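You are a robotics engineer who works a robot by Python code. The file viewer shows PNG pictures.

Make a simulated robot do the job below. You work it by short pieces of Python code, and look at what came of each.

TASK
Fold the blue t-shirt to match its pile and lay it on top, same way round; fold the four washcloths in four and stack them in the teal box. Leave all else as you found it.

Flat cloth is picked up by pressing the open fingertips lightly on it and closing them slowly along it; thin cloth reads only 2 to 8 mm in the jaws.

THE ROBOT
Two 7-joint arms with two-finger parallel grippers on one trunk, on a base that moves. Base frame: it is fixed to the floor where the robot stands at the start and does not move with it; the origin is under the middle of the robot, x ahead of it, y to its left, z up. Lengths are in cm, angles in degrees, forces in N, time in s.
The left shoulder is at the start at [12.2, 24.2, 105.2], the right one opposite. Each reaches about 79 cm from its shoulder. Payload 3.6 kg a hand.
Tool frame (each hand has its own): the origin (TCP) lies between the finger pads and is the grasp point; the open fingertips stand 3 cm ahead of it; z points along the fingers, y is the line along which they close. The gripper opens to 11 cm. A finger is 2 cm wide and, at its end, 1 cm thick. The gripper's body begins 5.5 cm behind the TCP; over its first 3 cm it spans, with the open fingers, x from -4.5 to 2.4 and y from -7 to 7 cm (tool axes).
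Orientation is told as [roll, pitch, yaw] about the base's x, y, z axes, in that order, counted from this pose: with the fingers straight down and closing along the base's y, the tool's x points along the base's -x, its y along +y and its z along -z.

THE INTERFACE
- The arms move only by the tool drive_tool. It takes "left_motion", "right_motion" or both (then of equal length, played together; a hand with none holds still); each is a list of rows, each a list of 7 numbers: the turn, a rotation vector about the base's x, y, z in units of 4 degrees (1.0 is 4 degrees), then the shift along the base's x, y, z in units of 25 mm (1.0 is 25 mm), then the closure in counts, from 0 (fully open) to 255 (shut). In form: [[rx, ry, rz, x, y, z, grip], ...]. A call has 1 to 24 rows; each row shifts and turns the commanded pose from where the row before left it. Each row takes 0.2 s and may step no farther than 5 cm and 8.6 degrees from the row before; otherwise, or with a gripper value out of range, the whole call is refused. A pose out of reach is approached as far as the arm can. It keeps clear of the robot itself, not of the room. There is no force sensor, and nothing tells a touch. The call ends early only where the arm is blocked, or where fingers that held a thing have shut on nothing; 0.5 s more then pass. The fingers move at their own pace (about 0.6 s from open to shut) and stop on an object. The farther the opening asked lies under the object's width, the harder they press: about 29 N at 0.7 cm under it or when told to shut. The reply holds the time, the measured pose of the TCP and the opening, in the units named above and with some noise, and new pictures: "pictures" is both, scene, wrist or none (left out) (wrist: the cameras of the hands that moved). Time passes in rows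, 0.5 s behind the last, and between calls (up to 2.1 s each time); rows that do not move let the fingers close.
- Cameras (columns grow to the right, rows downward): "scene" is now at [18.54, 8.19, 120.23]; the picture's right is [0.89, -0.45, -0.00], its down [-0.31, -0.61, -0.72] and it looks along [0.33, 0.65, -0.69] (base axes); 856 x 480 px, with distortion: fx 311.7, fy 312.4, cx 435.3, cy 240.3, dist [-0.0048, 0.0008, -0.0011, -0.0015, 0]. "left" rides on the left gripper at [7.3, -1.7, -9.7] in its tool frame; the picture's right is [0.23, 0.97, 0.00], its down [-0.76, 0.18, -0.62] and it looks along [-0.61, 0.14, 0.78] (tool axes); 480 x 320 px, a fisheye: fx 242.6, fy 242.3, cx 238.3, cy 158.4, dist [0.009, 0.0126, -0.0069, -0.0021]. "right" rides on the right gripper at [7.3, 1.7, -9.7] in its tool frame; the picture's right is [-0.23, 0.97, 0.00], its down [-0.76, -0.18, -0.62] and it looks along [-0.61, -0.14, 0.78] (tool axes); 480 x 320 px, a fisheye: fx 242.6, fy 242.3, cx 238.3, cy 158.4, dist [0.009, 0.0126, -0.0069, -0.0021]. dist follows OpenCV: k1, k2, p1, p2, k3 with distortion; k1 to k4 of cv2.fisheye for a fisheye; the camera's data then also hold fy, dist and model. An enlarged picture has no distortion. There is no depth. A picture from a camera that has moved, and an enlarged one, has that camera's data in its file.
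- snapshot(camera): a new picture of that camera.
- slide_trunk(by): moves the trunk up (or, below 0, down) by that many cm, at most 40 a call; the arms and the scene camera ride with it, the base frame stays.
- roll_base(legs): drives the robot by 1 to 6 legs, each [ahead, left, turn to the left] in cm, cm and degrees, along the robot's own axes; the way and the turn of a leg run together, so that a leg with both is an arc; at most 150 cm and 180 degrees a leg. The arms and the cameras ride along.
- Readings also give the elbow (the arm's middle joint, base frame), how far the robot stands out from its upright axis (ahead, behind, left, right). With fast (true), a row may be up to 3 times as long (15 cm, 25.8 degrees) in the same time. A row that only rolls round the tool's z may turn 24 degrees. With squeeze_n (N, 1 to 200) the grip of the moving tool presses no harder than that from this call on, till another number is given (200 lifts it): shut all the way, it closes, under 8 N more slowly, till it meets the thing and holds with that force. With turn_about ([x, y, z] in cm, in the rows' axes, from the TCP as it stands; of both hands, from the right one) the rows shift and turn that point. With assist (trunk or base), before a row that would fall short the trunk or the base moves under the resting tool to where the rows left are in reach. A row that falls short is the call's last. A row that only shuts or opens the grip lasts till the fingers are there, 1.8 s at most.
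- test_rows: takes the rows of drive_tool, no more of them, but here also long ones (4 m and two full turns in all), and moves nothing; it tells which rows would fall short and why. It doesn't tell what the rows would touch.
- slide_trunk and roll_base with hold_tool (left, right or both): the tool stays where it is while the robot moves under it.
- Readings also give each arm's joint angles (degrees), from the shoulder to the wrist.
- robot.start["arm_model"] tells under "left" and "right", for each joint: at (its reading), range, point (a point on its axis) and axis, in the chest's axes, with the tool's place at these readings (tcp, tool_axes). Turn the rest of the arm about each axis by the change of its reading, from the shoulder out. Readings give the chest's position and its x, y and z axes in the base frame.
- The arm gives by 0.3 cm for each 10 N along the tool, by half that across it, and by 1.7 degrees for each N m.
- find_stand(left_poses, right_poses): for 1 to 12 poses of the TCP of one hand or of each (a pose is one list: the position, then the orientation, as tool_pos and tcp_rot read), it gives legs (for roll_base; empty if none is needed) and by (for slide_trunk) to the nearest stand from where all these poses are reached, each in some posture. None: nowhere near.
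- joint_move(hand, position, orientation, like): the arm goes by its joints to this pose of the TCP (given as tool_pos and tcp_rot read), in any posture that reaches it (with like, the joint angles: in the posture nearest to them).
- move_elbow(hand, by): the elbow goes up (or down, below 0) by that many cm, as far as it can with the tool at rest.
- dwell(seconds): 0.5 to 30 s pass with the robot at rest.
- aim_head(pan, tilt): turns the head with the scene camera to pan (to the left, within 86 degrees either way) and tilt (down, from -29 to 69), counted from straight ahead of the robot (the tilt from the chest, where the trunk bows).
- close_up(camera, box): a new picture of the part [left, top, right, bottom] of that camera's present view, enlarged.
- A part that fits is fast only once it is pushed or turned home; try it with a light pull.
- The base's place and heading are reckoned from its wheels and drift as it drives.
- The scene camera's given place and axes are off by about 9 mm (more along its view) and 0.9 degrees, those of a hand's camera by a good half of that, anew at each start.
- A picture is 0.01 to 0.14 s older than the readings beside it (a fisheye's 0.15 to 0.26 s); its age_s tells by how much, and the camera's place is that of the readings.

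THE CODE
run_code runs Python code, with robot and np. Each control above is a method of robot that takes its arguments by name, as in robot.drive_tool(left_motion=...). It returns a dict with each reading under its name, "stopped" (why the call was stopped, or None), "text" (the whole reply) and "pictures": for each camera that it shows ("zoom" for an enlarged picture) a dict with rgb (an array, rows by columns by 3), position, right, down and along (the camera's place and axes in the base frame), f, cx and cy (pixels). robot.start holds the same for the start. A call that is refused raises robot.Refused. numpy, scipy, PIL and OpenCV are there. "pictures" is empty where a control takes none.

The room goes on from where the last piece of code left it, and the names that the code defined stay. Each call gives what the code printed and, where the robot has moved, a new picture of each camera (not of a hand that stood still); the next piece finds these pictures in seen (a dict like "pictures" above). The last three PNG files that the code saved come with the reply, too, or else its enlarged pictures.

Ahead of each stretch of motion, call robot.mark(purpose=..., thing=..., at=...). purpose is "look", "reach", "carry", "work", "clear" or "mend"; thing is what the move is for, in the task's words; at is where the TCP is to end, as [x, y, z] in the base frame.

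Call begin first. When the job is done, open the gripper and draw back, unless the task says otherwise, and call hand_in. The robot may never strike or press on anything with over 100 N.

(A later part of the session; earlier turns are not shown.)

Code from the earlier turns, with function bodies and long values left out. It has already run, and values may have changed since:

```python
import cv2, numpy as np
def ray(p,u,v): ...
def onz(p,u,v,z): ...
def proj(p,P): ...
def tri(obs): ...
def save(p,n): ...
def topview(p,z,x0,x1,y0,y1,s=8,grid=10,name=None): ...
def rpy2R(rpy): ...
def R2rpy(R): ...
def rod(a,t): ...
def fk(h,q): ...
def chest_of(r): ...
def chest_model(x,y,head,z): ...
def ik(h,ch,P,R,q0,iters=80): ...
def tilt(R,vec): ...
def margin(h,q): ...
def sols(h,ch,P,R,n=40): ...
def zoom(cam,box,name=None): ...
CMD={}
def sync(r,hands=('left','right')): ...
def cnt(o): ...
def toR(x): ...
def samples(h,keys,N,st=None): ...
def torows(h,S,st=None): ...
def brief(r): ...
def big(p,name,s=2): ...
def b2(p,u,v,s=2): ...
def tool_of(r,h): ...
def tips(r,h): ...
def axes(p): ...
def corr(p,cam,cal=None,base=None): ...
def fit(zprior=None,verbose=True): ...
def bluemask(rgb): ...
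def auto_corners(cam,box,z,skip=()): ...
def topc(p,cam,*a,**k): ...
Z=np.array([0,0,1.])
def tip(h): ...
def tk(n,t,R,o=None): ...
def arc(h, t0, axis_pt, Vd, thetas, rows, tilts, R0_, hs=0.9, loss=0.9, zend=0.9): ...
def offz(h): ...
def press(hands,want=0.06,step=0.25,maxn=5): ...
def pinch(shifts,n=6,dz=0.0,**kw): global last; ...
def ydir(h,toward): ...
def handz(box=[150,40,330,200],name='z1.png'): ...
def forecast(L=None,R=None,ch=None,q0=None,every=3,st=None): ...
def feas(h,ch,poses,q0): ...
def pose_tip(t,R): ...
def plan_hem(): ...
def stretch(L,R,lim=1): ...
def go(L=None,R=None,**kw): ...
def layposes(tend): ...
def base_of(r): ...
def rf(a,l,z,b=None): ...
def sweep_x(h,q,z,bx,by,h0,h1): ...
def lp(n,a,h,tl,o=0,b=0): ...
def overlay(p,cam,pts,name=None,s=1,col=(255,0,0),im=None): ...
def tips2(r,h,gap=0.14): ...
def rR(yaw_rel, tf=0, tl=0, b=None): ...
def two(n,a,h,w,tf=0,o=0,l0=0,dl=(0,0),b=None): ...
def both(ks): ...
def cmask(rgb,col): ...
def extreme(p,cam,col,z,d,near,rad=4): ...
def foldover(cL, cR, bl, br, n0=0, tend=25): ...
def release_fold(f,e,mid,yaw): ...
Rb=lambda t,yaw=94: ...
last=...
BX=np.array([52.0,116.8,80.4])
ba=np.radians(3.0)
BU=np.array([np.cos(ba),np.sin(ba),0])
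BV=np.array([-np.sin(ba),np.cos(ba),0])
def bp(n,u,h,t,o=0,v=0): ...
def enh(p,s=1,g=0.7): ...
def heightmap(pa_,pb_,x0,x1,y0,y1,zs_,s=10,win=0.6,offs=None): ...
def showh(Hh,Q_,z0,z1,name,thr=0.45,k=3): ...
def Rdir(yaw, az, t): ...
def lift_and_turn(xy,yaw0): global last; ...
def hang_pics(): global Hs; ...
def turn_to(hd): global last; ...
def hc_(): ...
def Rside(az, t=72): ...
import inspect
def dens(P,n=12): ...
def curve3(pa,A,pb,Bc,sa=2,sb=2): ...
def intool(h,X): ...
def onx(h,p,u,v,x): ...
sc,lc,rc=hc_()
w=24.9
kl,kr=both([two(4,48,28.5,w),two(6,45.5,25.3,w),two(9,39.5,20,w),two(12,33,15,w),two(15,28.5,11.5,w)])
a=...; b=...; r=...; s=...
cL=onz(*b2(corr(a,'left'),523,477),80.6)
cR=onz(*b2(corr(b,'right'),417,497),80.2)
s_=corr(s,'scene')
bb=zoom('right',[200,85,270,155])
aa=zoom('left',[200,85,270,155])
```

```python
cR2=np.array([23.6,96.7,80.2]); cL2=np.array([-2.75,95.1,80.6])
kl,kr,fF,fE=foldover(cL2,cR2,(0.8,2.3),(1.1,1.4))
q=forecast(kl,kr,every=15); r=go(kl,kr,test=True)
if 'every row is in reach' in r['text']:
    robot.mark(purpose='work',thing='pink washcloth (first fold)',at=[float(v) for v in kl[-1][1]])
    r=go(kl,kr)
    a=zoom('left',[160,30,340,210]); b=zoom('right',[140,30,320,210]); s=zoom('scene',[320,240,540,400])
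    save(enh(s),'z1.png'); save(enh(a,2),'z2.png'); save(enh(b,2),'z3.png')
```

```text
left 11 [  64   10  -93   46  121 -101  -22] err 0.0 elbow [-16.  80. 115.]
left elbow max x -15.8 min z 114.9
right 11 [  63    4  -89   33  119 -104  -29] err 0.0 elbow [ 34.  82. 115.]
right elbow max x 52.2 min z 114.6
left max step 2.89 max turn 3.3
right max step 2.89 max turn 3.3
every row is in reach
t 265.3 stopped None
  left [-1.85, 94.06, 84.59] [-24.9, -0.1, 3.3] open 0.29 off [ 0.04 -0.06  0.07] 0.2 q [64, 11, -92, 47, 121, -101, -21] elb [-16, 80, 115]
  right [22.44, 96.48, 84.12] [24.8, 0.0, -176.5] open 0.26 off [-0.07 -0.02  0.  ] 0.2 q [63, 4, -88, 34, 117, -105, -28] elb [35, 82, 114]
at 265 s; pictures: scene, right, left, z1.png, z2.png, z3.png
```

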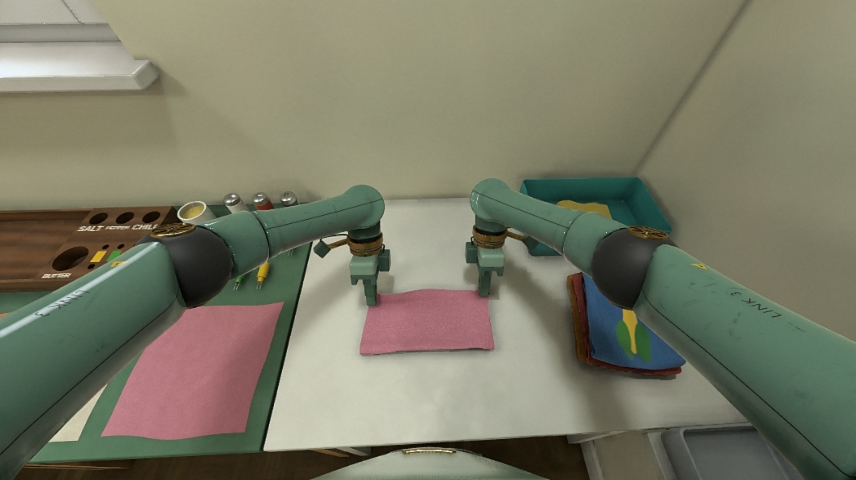

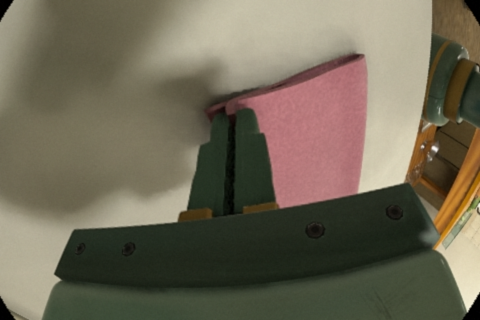

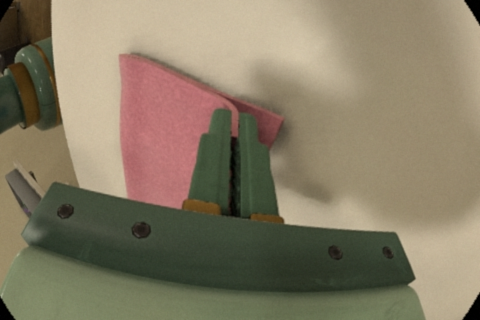

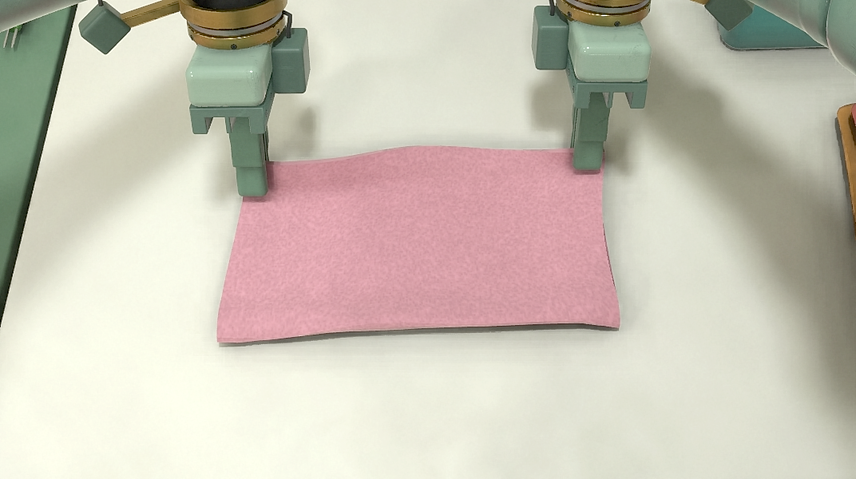

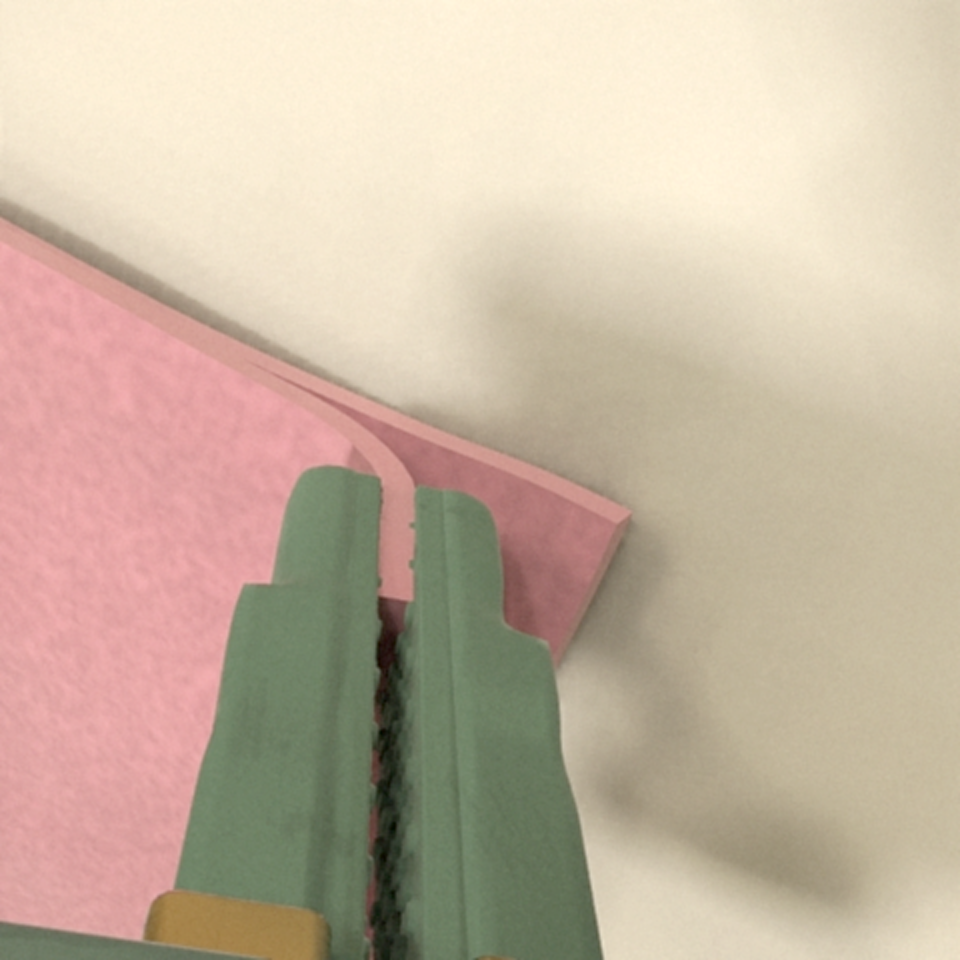

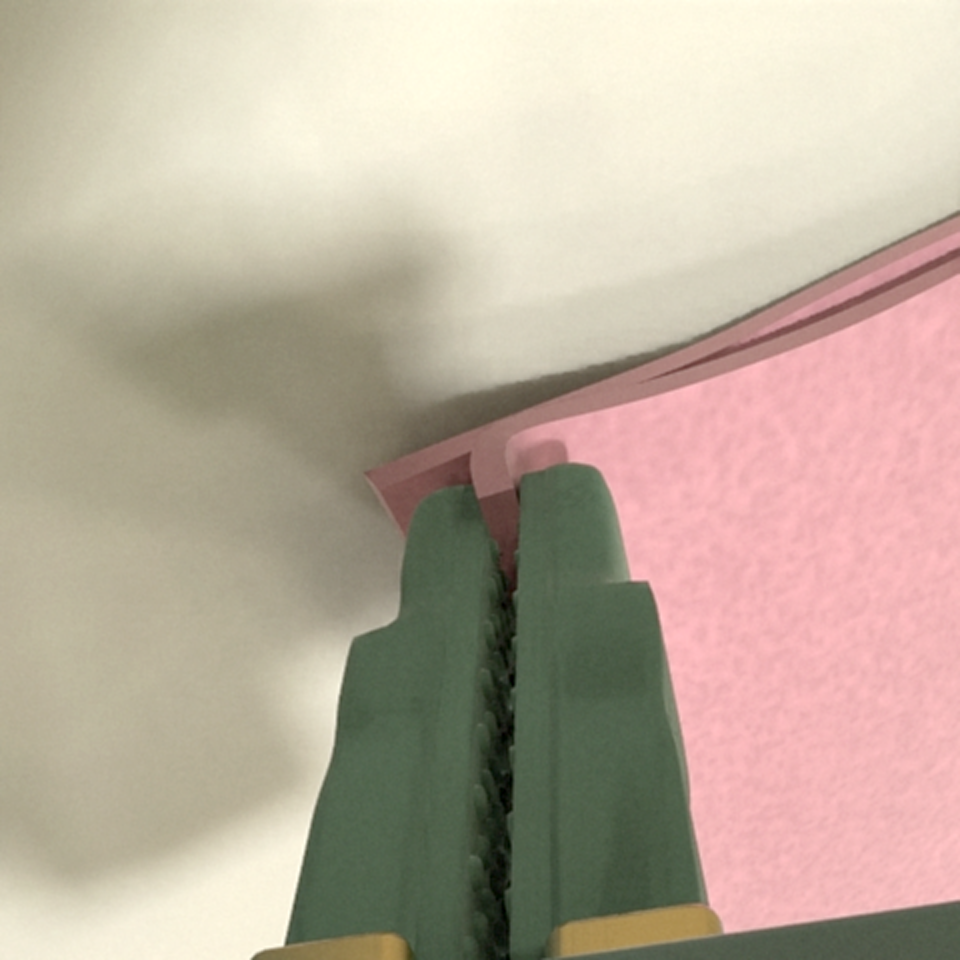

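```python
s_=corr(s,'scene'); print(onz(s_,218,341,80.8),onz(s_,619,326,80.8),onz(s_,420,327,80.8))
yawS=np.degrees(np.arctan2(fF[1],fF[0])); print(yawS)
mid=(cL2+cR2)/2-5.5*fF-0.6*fE; mid[2]=80.6; print(mid)
kl,kr=release_fold(fF,fE,mid,yawS)
kl[-1]=tk(17,mid+6*Z,rpy2R([0,0,yawS]),10.2)
q=forecast(kl,kr,every=17); r=go(kl,kr,test=True)
if 'every row is in reach' in r['text']:
    robot.mark(purpose='reach',thing='pink washcloth (middle of the folded strip)',at=[float(v) for v in kl[-1][1]])
    r=go(kl,kr)
    pl=robot.snapshot(camera='left')['pictures']['left']; s=zoom('scene',[320,240,540,400]); pr=robot.snapshot(camera='right')['pictures']['right']
    save(enh(s),'z1.png'); big(pl,'z2.png'); topc(pl,'left',81.0,-8,28,76,102,s=26,grid=2,name='z3.png')
```

```text
[-2.94 81.8  80.8 ] [24.02 83.54 80.8 ] [10.55 83.1  80.8 ]
93.47479422932821
[11.36 90.45 80.6 ]
left 17 [  71    8 -102   82   95  -87  106] err 0.0 elbow [-15.  82. 118.]
left elbow max x -14.7 min z 114.9
right 17 [ 83  42 -97 122 106 -99  67] err 0.0 elbow [ 54.  80. 126.]
right elbow max x 54.2 min z 114.5
left max step 2.75 max turn 8.3
right max step 2.55 max turn 6.6
every row is in reach
t 269.6 stopped None
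  left [11.4, 90.42, 89.59] [0.1, 0.1, 93.3] open 10.22 off [ 0.04 -0.03 -0.01] 0.2 q [70, 8, -100, 82, 94, -88, 106] elb [-15, 82, 118]
  right [26.23, 86.07, 102.08] [0.0, -0.2, 136.8] open 2.96 off [ 0.03 -0.06  0.08] 0.2 q [83, 42, -97, 123, 106, -99, 67] elb [54, 80, 126]
at 270 s; pictures: scene, right, left, z1.png, z2.png, z3.png
```

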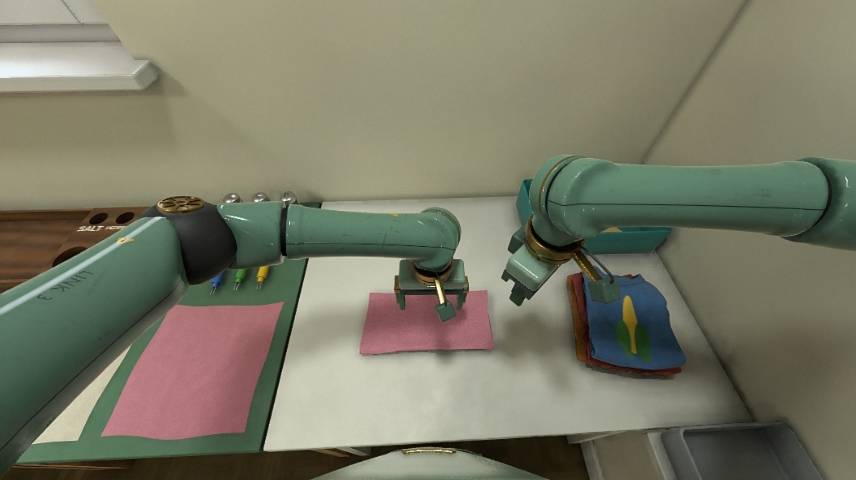

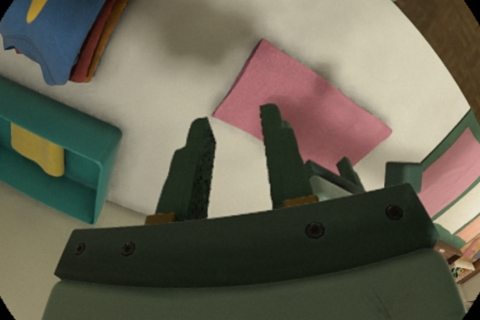

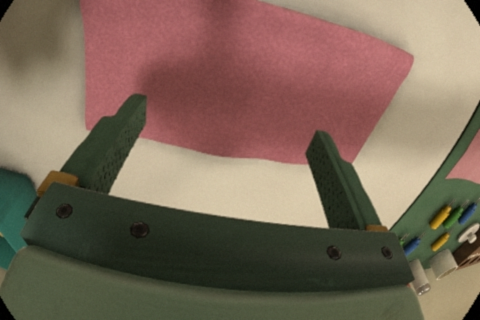

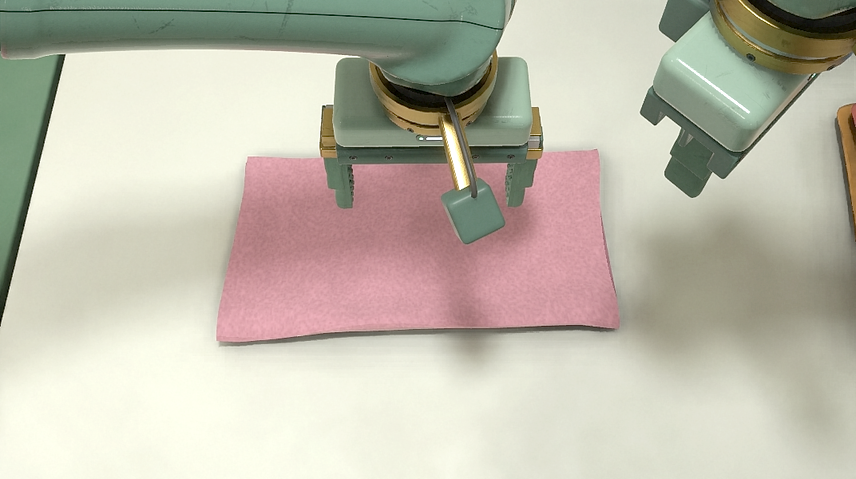

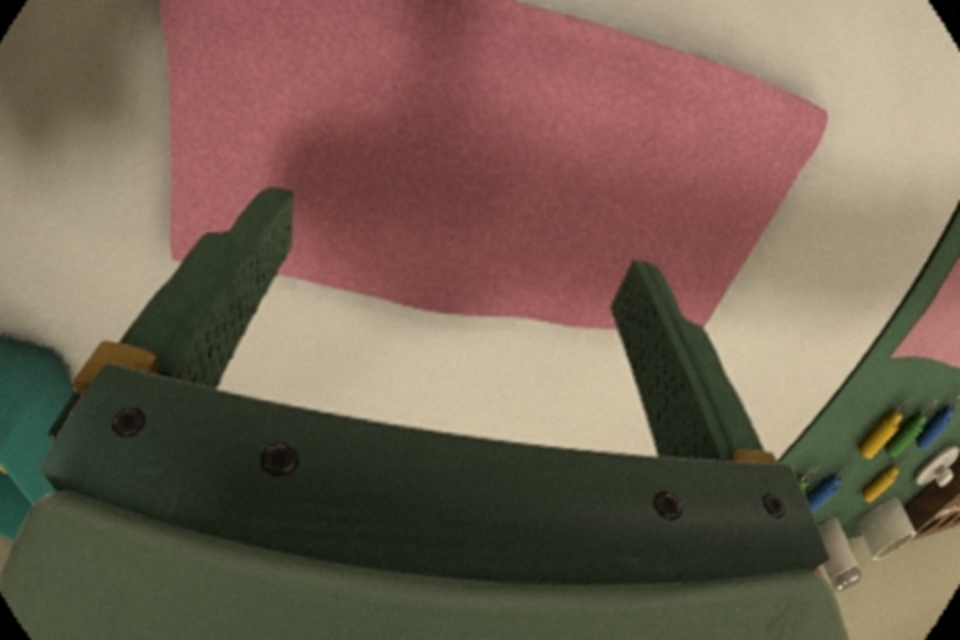

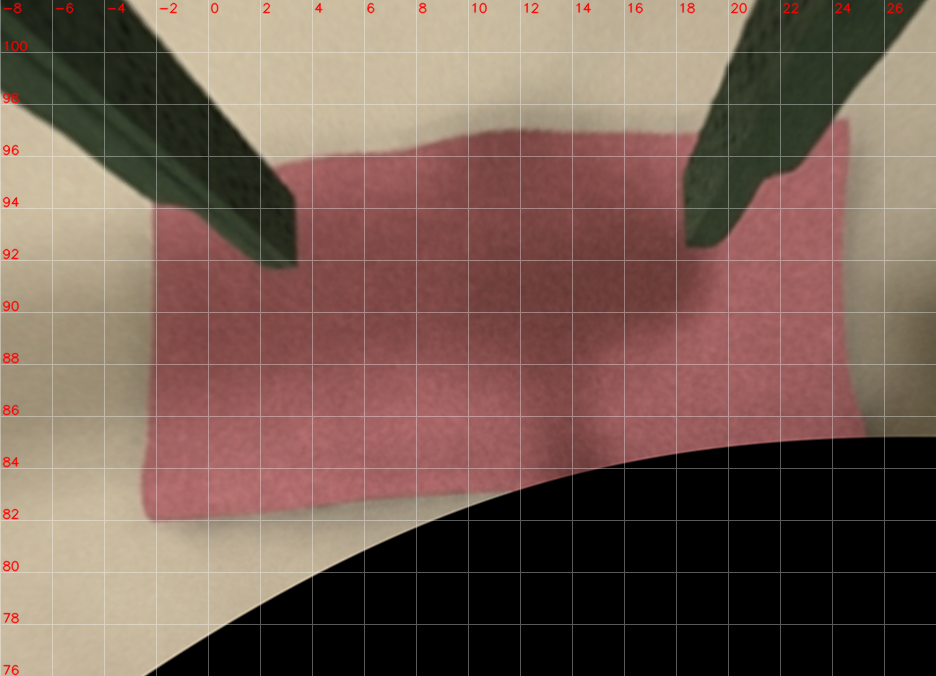

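```python
G=np.array([11.7,91.4,80.8]); Rg=rpy2R([0,0,93.7])
robot.mark(purpose='reach',thing='pink washcloth (middle of the folded strip)',at=[float(v) for v in G+3*Z])
r=go([tk(3,G+1.0*Z,Rg,10.2),tk(5,G,Rg,10.2)],None)
print(offz('left'))
press(['left'],want=0.06,step=0.15,maxn=2)
r=pinch({'left':[0,0,0]},n=10)
pl=robot.snapshot(camera='left')['pictures']['left']; s=zoom('scene',[320,240,540,400]); b=zoom('right',[200,20,400,220])
save(enh(s),'z1.png'); big(pl,'z2.png'); save(enh(b,2),'z3.png')
```

```text
t 270.8 stopped None
  left [11.78, 91.38, 83.99] [0.1, 0.1, 93.7] open 10.22 off [ 0.08 -0.02  0.19] 0.1 q [64, 4, -100, 69, 89, -82, 98] elb [-12, 80, 114]
  right [26.23, 86.1, 102.05] [0.0, -0.2, 136.9] open 2.96 off [ 0.03 -0.03  0.05] 0.2 q [83, 42, -97, 123, 106, -99, 67] elb [54, 80, 126]
0.18999999999999773
t 275.3 stopped None
  left [11.79, 91.37, 84.07] [0.1, -0.1, 93.4] open 1.12 off [ 0.09 -0.03  0.27] 0.3 q [65, 4, -102, 70, 89, -81, 98] elb [-12, 80, 115]
  right [26.25, 86.08, 102.04] [0.0, -0.2, 136.9] open 2.96 off [ 0.05 -0.05  0.04] 0.2 q [83, 42, -97, 123, 106, -99, 67] elb [54, 80, 126]
at 275 s; pictures: scene, left, z1.png, z2.png, z3.png
```

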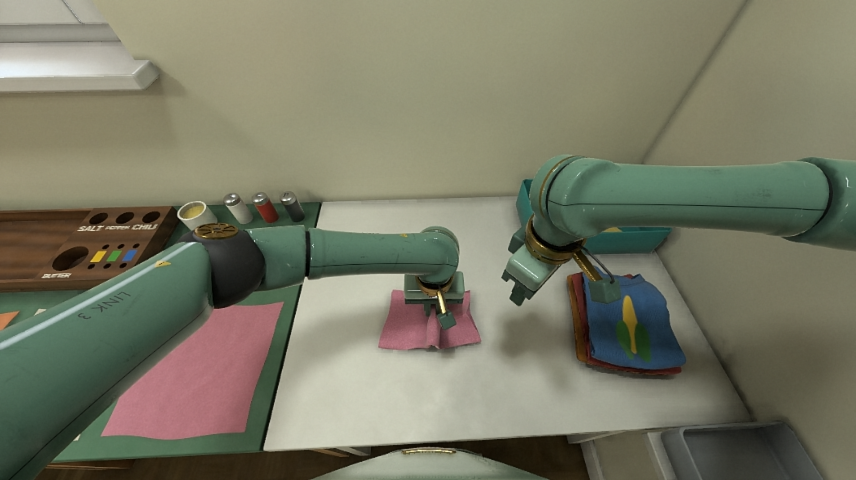

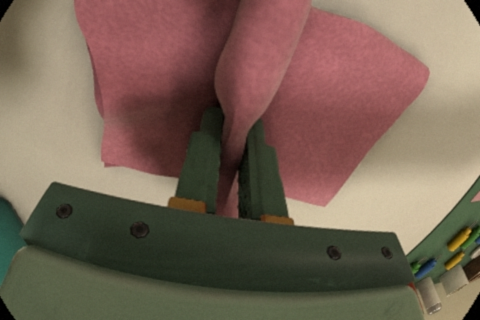

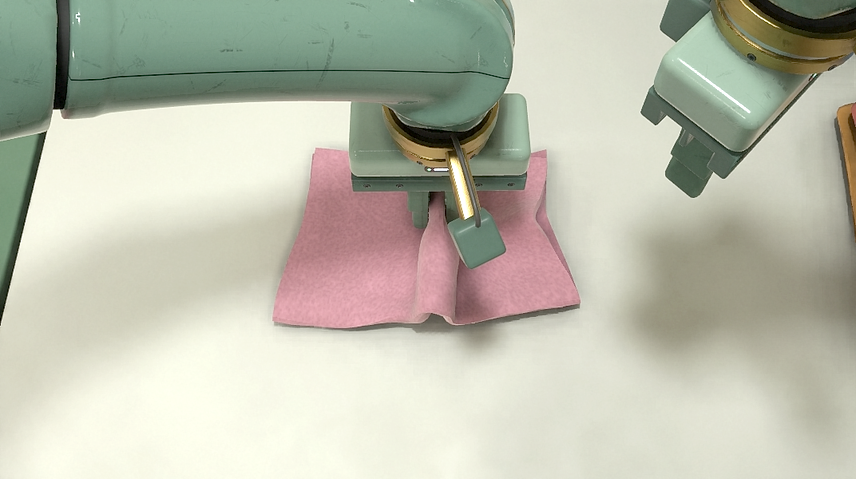

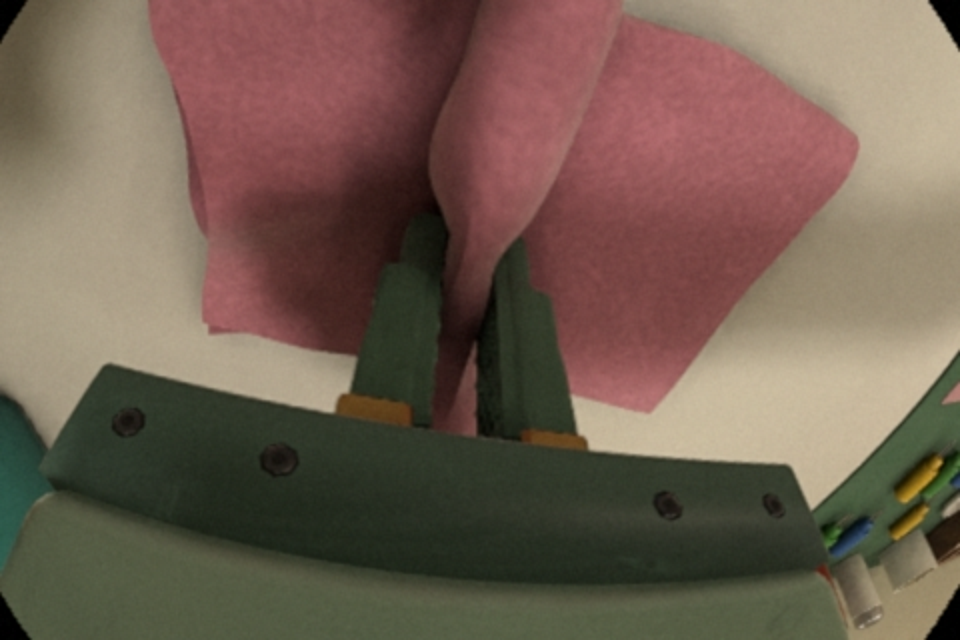

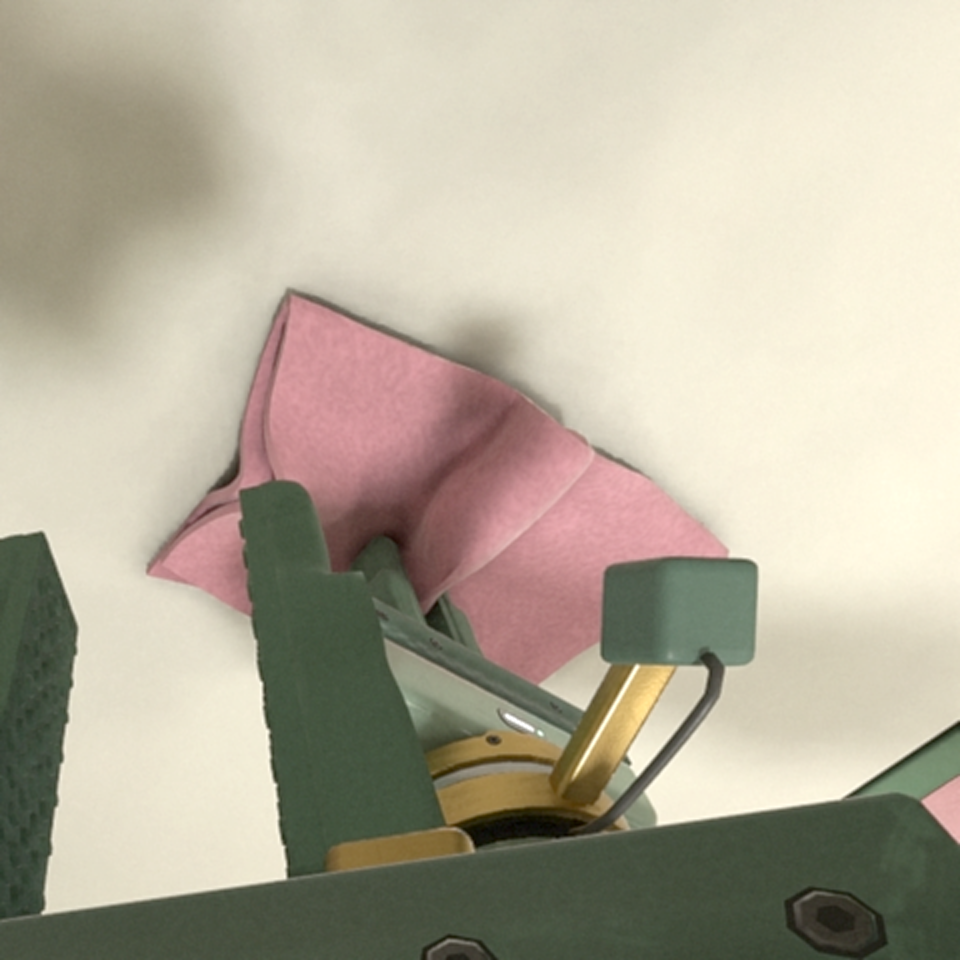

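```python
t0=tip('left'); Rg=CMD['left']['R']
robot.mark(purpose='work',thing='pink washcloth (second fold)',at=[float(v) for v in t0+19.5*Z])
r=go([tk(3,t0+3*Z,Rg,0),tk(10,t0+16.5*Z,Rg,0)],None)
s=zoom('scene',[370,220,510,360]); b=zoom('right',[230,60,430,260]); a=zoom('left',[130,0,370,240])
save(enh(s,2),'z1.png'); save(enh(a,2),'z2.png'); save(enh(b,2),'z3.png')
```

```text
t 277.8 stopped None
  left [11.73, 91.41, 100.29] [0.2, 0.1, 93.5] open 1.05 off [ 0.03  0.01 -0.01] 0.3 q [84, 10, -98, 90, 110, -97, 113] elb [-16, 84, 125]
  right [26.24, 86.11, 102.03] [0.0, -0.2, 136.9] open 2.96 off [ 0.04 -0.02  0.03] 0.2 q [83, 42, -97, 123, 106, -99, 67] elb [54, 80, 126]
at 278 s; pictures: scene, left, z1.png, z2.png, z3.png
```

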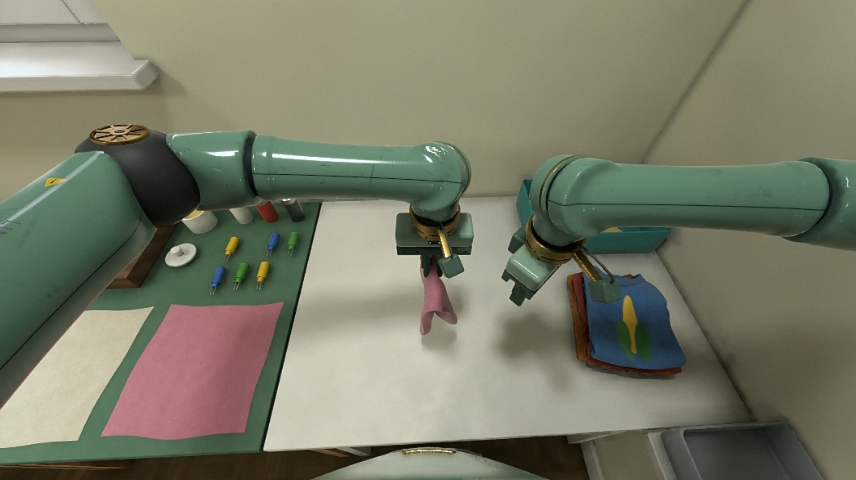

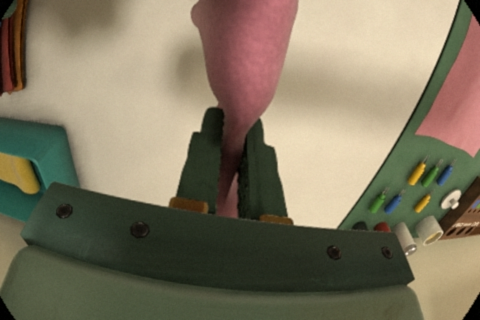

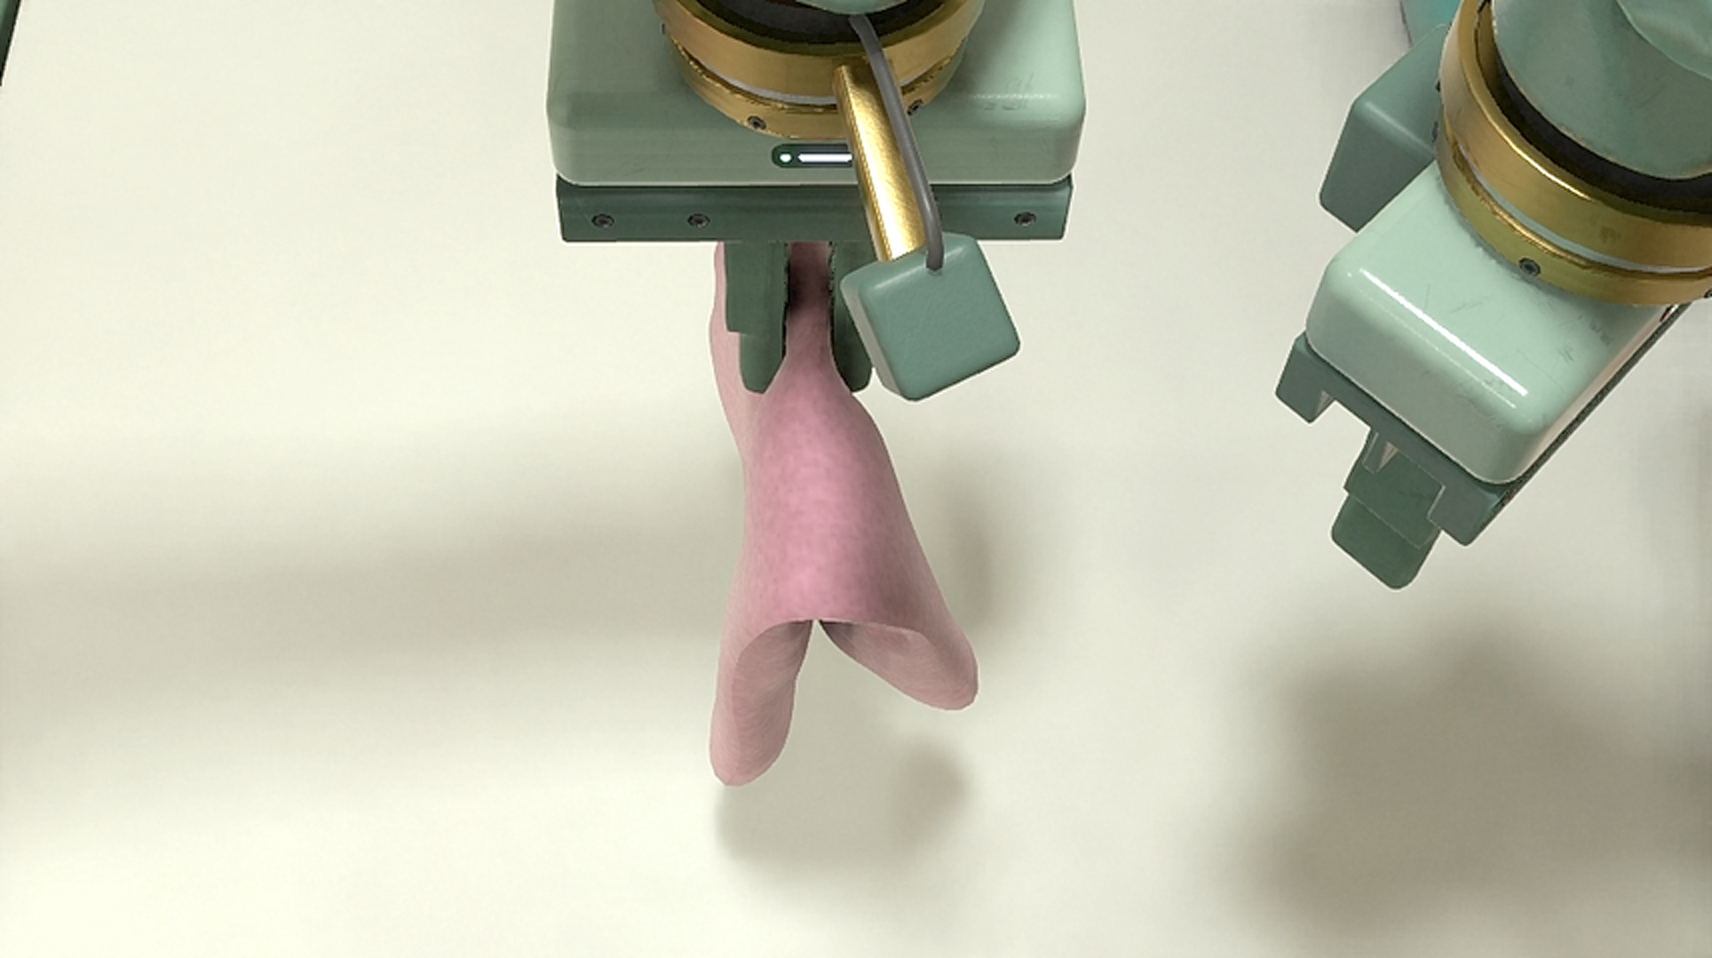

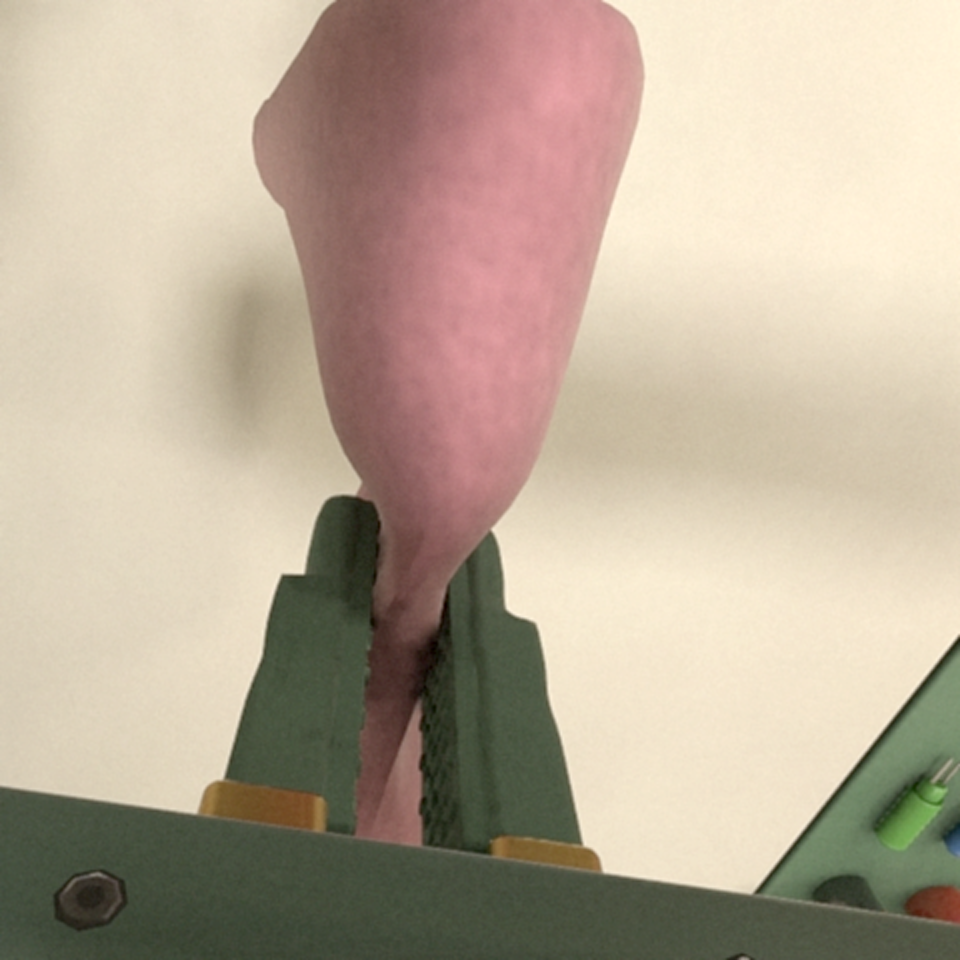

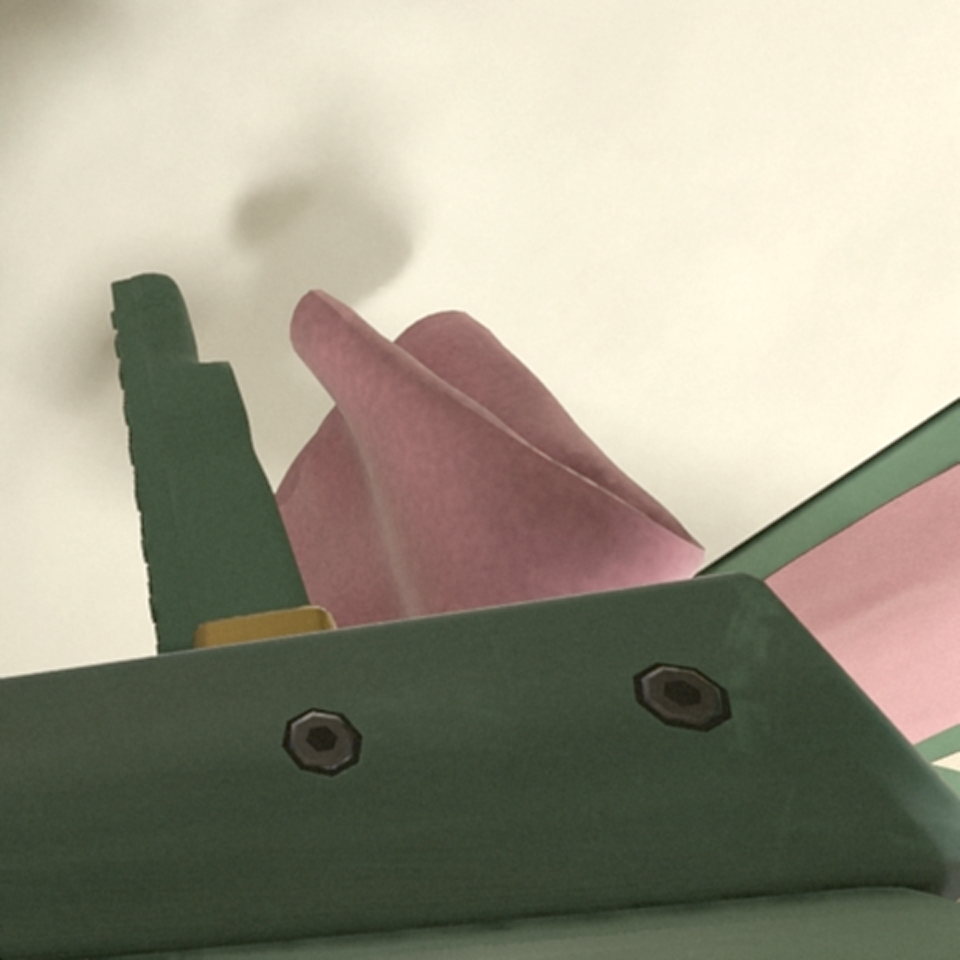

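```python
s_,b_=corr(s,'scene'),corr(b,'right')
for nm,o in (('-x end',[b2(s_,738,783),b2(b_,445,312)]),('+x end',[b2(s_,960,708),b2(b_,310,292)]),('top near',[b2(s_,820,618),b2(b_,703,555)])):
    X,e=tri(o); print(nm,X,e,X-tip('left'))
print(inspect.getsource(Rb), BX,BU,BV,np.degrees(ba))
kl=[tk(10,rf(46,22,114),rR(15),0)]; kr=[(10,rf(32,-3,110),rR(20),3.0)]
q=forecast(kl,kr,every=5); r=go(kl,kr,test=True)
b0=base_of(last); print(b0, sweep_x('right',q['right'],130.3,b0[0],b0[1],b0[2],22), sweep_x('left',q['left'],130.3,b0[0],b0[1],b0[2],22))
```

```text
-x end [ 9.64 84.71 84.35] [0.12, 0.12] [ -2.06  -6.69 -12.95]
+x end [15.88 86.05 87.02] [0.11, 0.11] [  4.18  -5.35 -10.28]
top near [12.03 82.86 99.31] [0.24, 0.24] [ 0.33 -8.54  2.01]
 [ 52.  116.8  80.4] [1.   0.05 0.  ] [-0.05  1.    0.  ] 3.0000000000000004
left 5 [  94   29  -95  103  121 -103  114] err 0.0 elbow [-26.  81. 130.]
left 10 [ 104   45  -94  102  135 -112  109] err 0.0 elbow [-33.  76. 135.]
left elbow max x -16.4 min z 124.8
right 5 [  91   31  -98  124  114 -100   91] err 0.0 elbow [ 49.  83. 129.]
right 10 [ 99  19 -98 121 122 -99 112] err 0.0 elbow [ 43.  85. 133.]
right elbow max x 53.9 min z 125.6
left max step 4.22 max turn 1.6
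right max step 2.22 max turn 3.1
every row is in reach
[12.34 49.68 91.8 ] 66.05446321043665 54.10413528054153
at 278 s; pictures: scene
```

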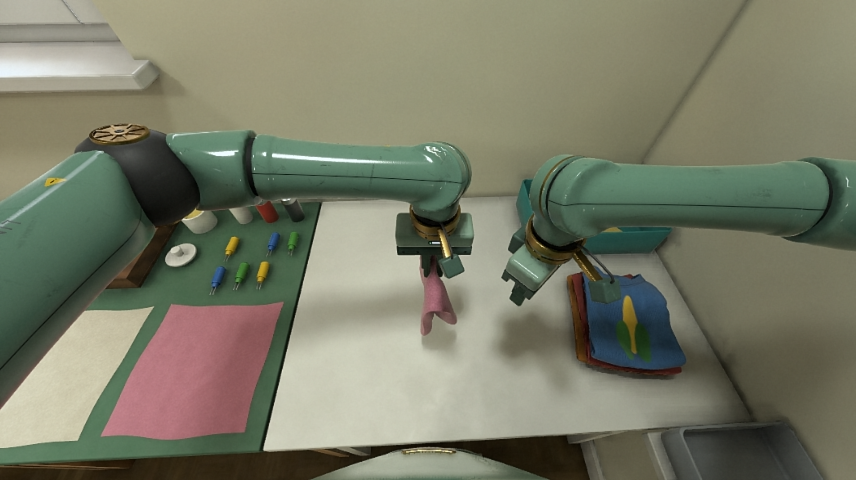

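```python
print(last['t'], tip('left'), tip('right'), last['left_opening'])
kl=[tk(10,rf(46,22,114),rR(15),0)]; kr=[(10,rf(32,-3,110),rR(20),3.0)]
robot.mark(purpose='carry',thing='pink washcloth (to the teal box)',at=[52.0,117.0,90.0])
r=go(kl,kr)
r=robot.roll_base(legs=[[0,0,-67.5]]); last=r; sync(r); print(r['robot x, y, heading'],r['stopped'],r['left_opening'])
r=robot.slide_trunk(by=-10); last=r; sync(r); brief(r); print(chest_of(last)[0])
ps=robot.snapshot(camera='scene')['pictures']['scene']; big(ps,'z1.png')
```

```text
277.8 [11.7 91.4 97.3] [26.2  86.13 99.  ] 1.05
t 280.9 stopped None
  left [-11.05, 95.05, 117.06] [-0.1, 0.1, 106.3] open 1.05 off [0.04 0.08 0.06] 0.5 q [105, 45, -94, 102, 135, -112, 108] elb [-33, 76, 135]
  right [14.31, 81.74, 110.08] [-0.2, -0.1, 111.8] open 2.96 off [-0.02 -0.02  0.08] 0.2 q [99, 19, -98, 121, 122, -99, 112] elb [43, 85, 133]
[11.86, 49.99, 22.8] None 1.05
t 286.1 stopped None
  left [46.18, 87.47, 107.13] [0.1, 0.4, 37.7] open 1.05 off [0. 0. 0.] 0.0 q [116, 47, -103, 108, 136, -105, 108] elb [22, 102, 127]
  right [42.76, 59.05, 100.13] [-0.3, -0.1, 42.4] open 2.96 off [0. 0. 0.] 0.0 q [121, 14, -113, 126, 121, -75, 106] elb [56, 37, 132]
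[ 16.55  51.63 120.42]
at 286 s; pictures: scene, right, left, z1.png
```

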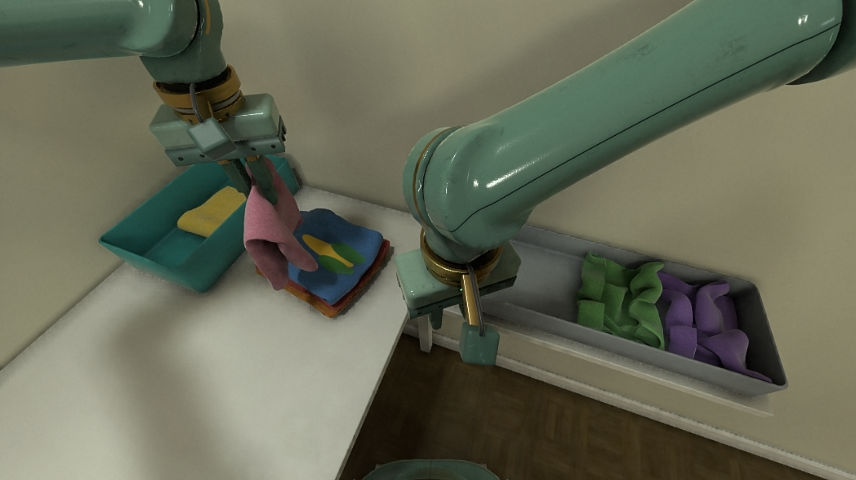

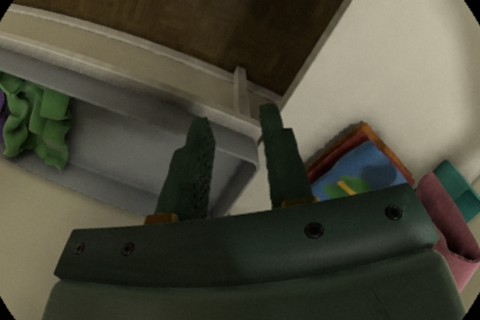

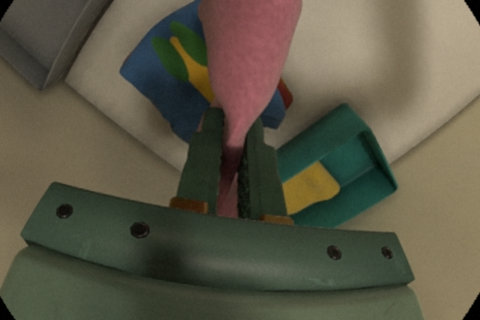

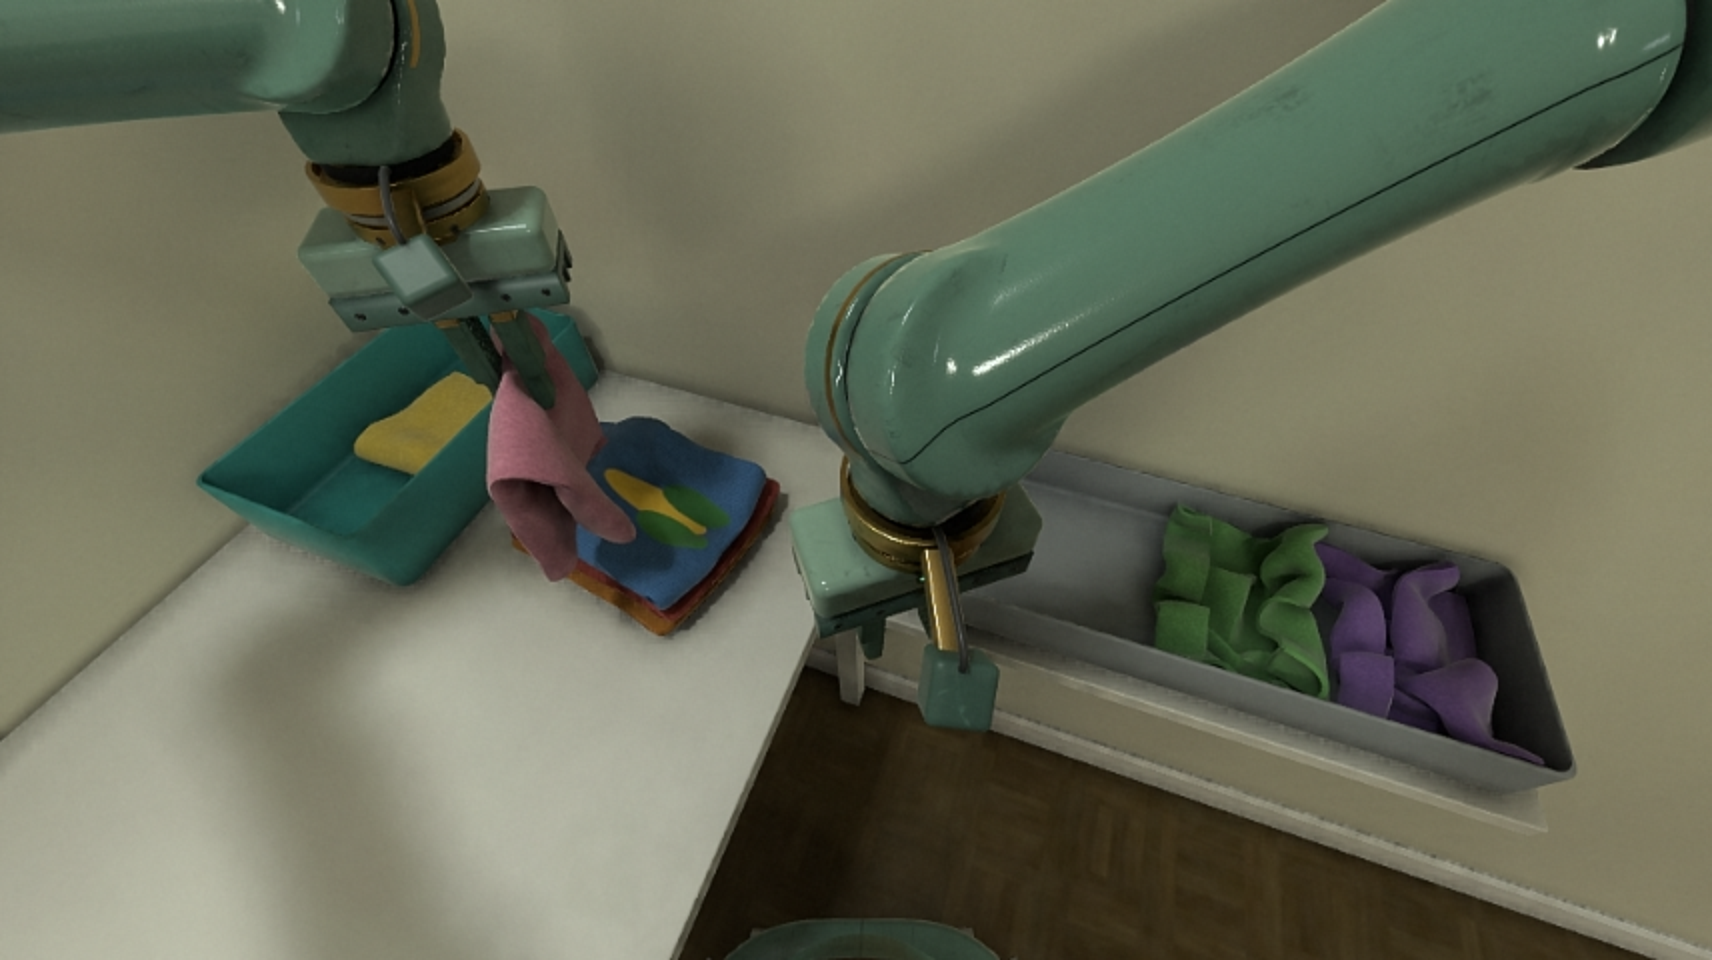

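```python
s=zoom('scene',[90,140,330,330]); a=zoom('left',[250,90,420,250]); g=zoom('scene',[560,230,800,400])
save(enh(s,2),'z1.png'); save(enh(a,2),'z2.png'); save(enh(g,2),'z3.png')
```

```text
at 287 s; pictures: z1.png, z2.png, z3.png
```

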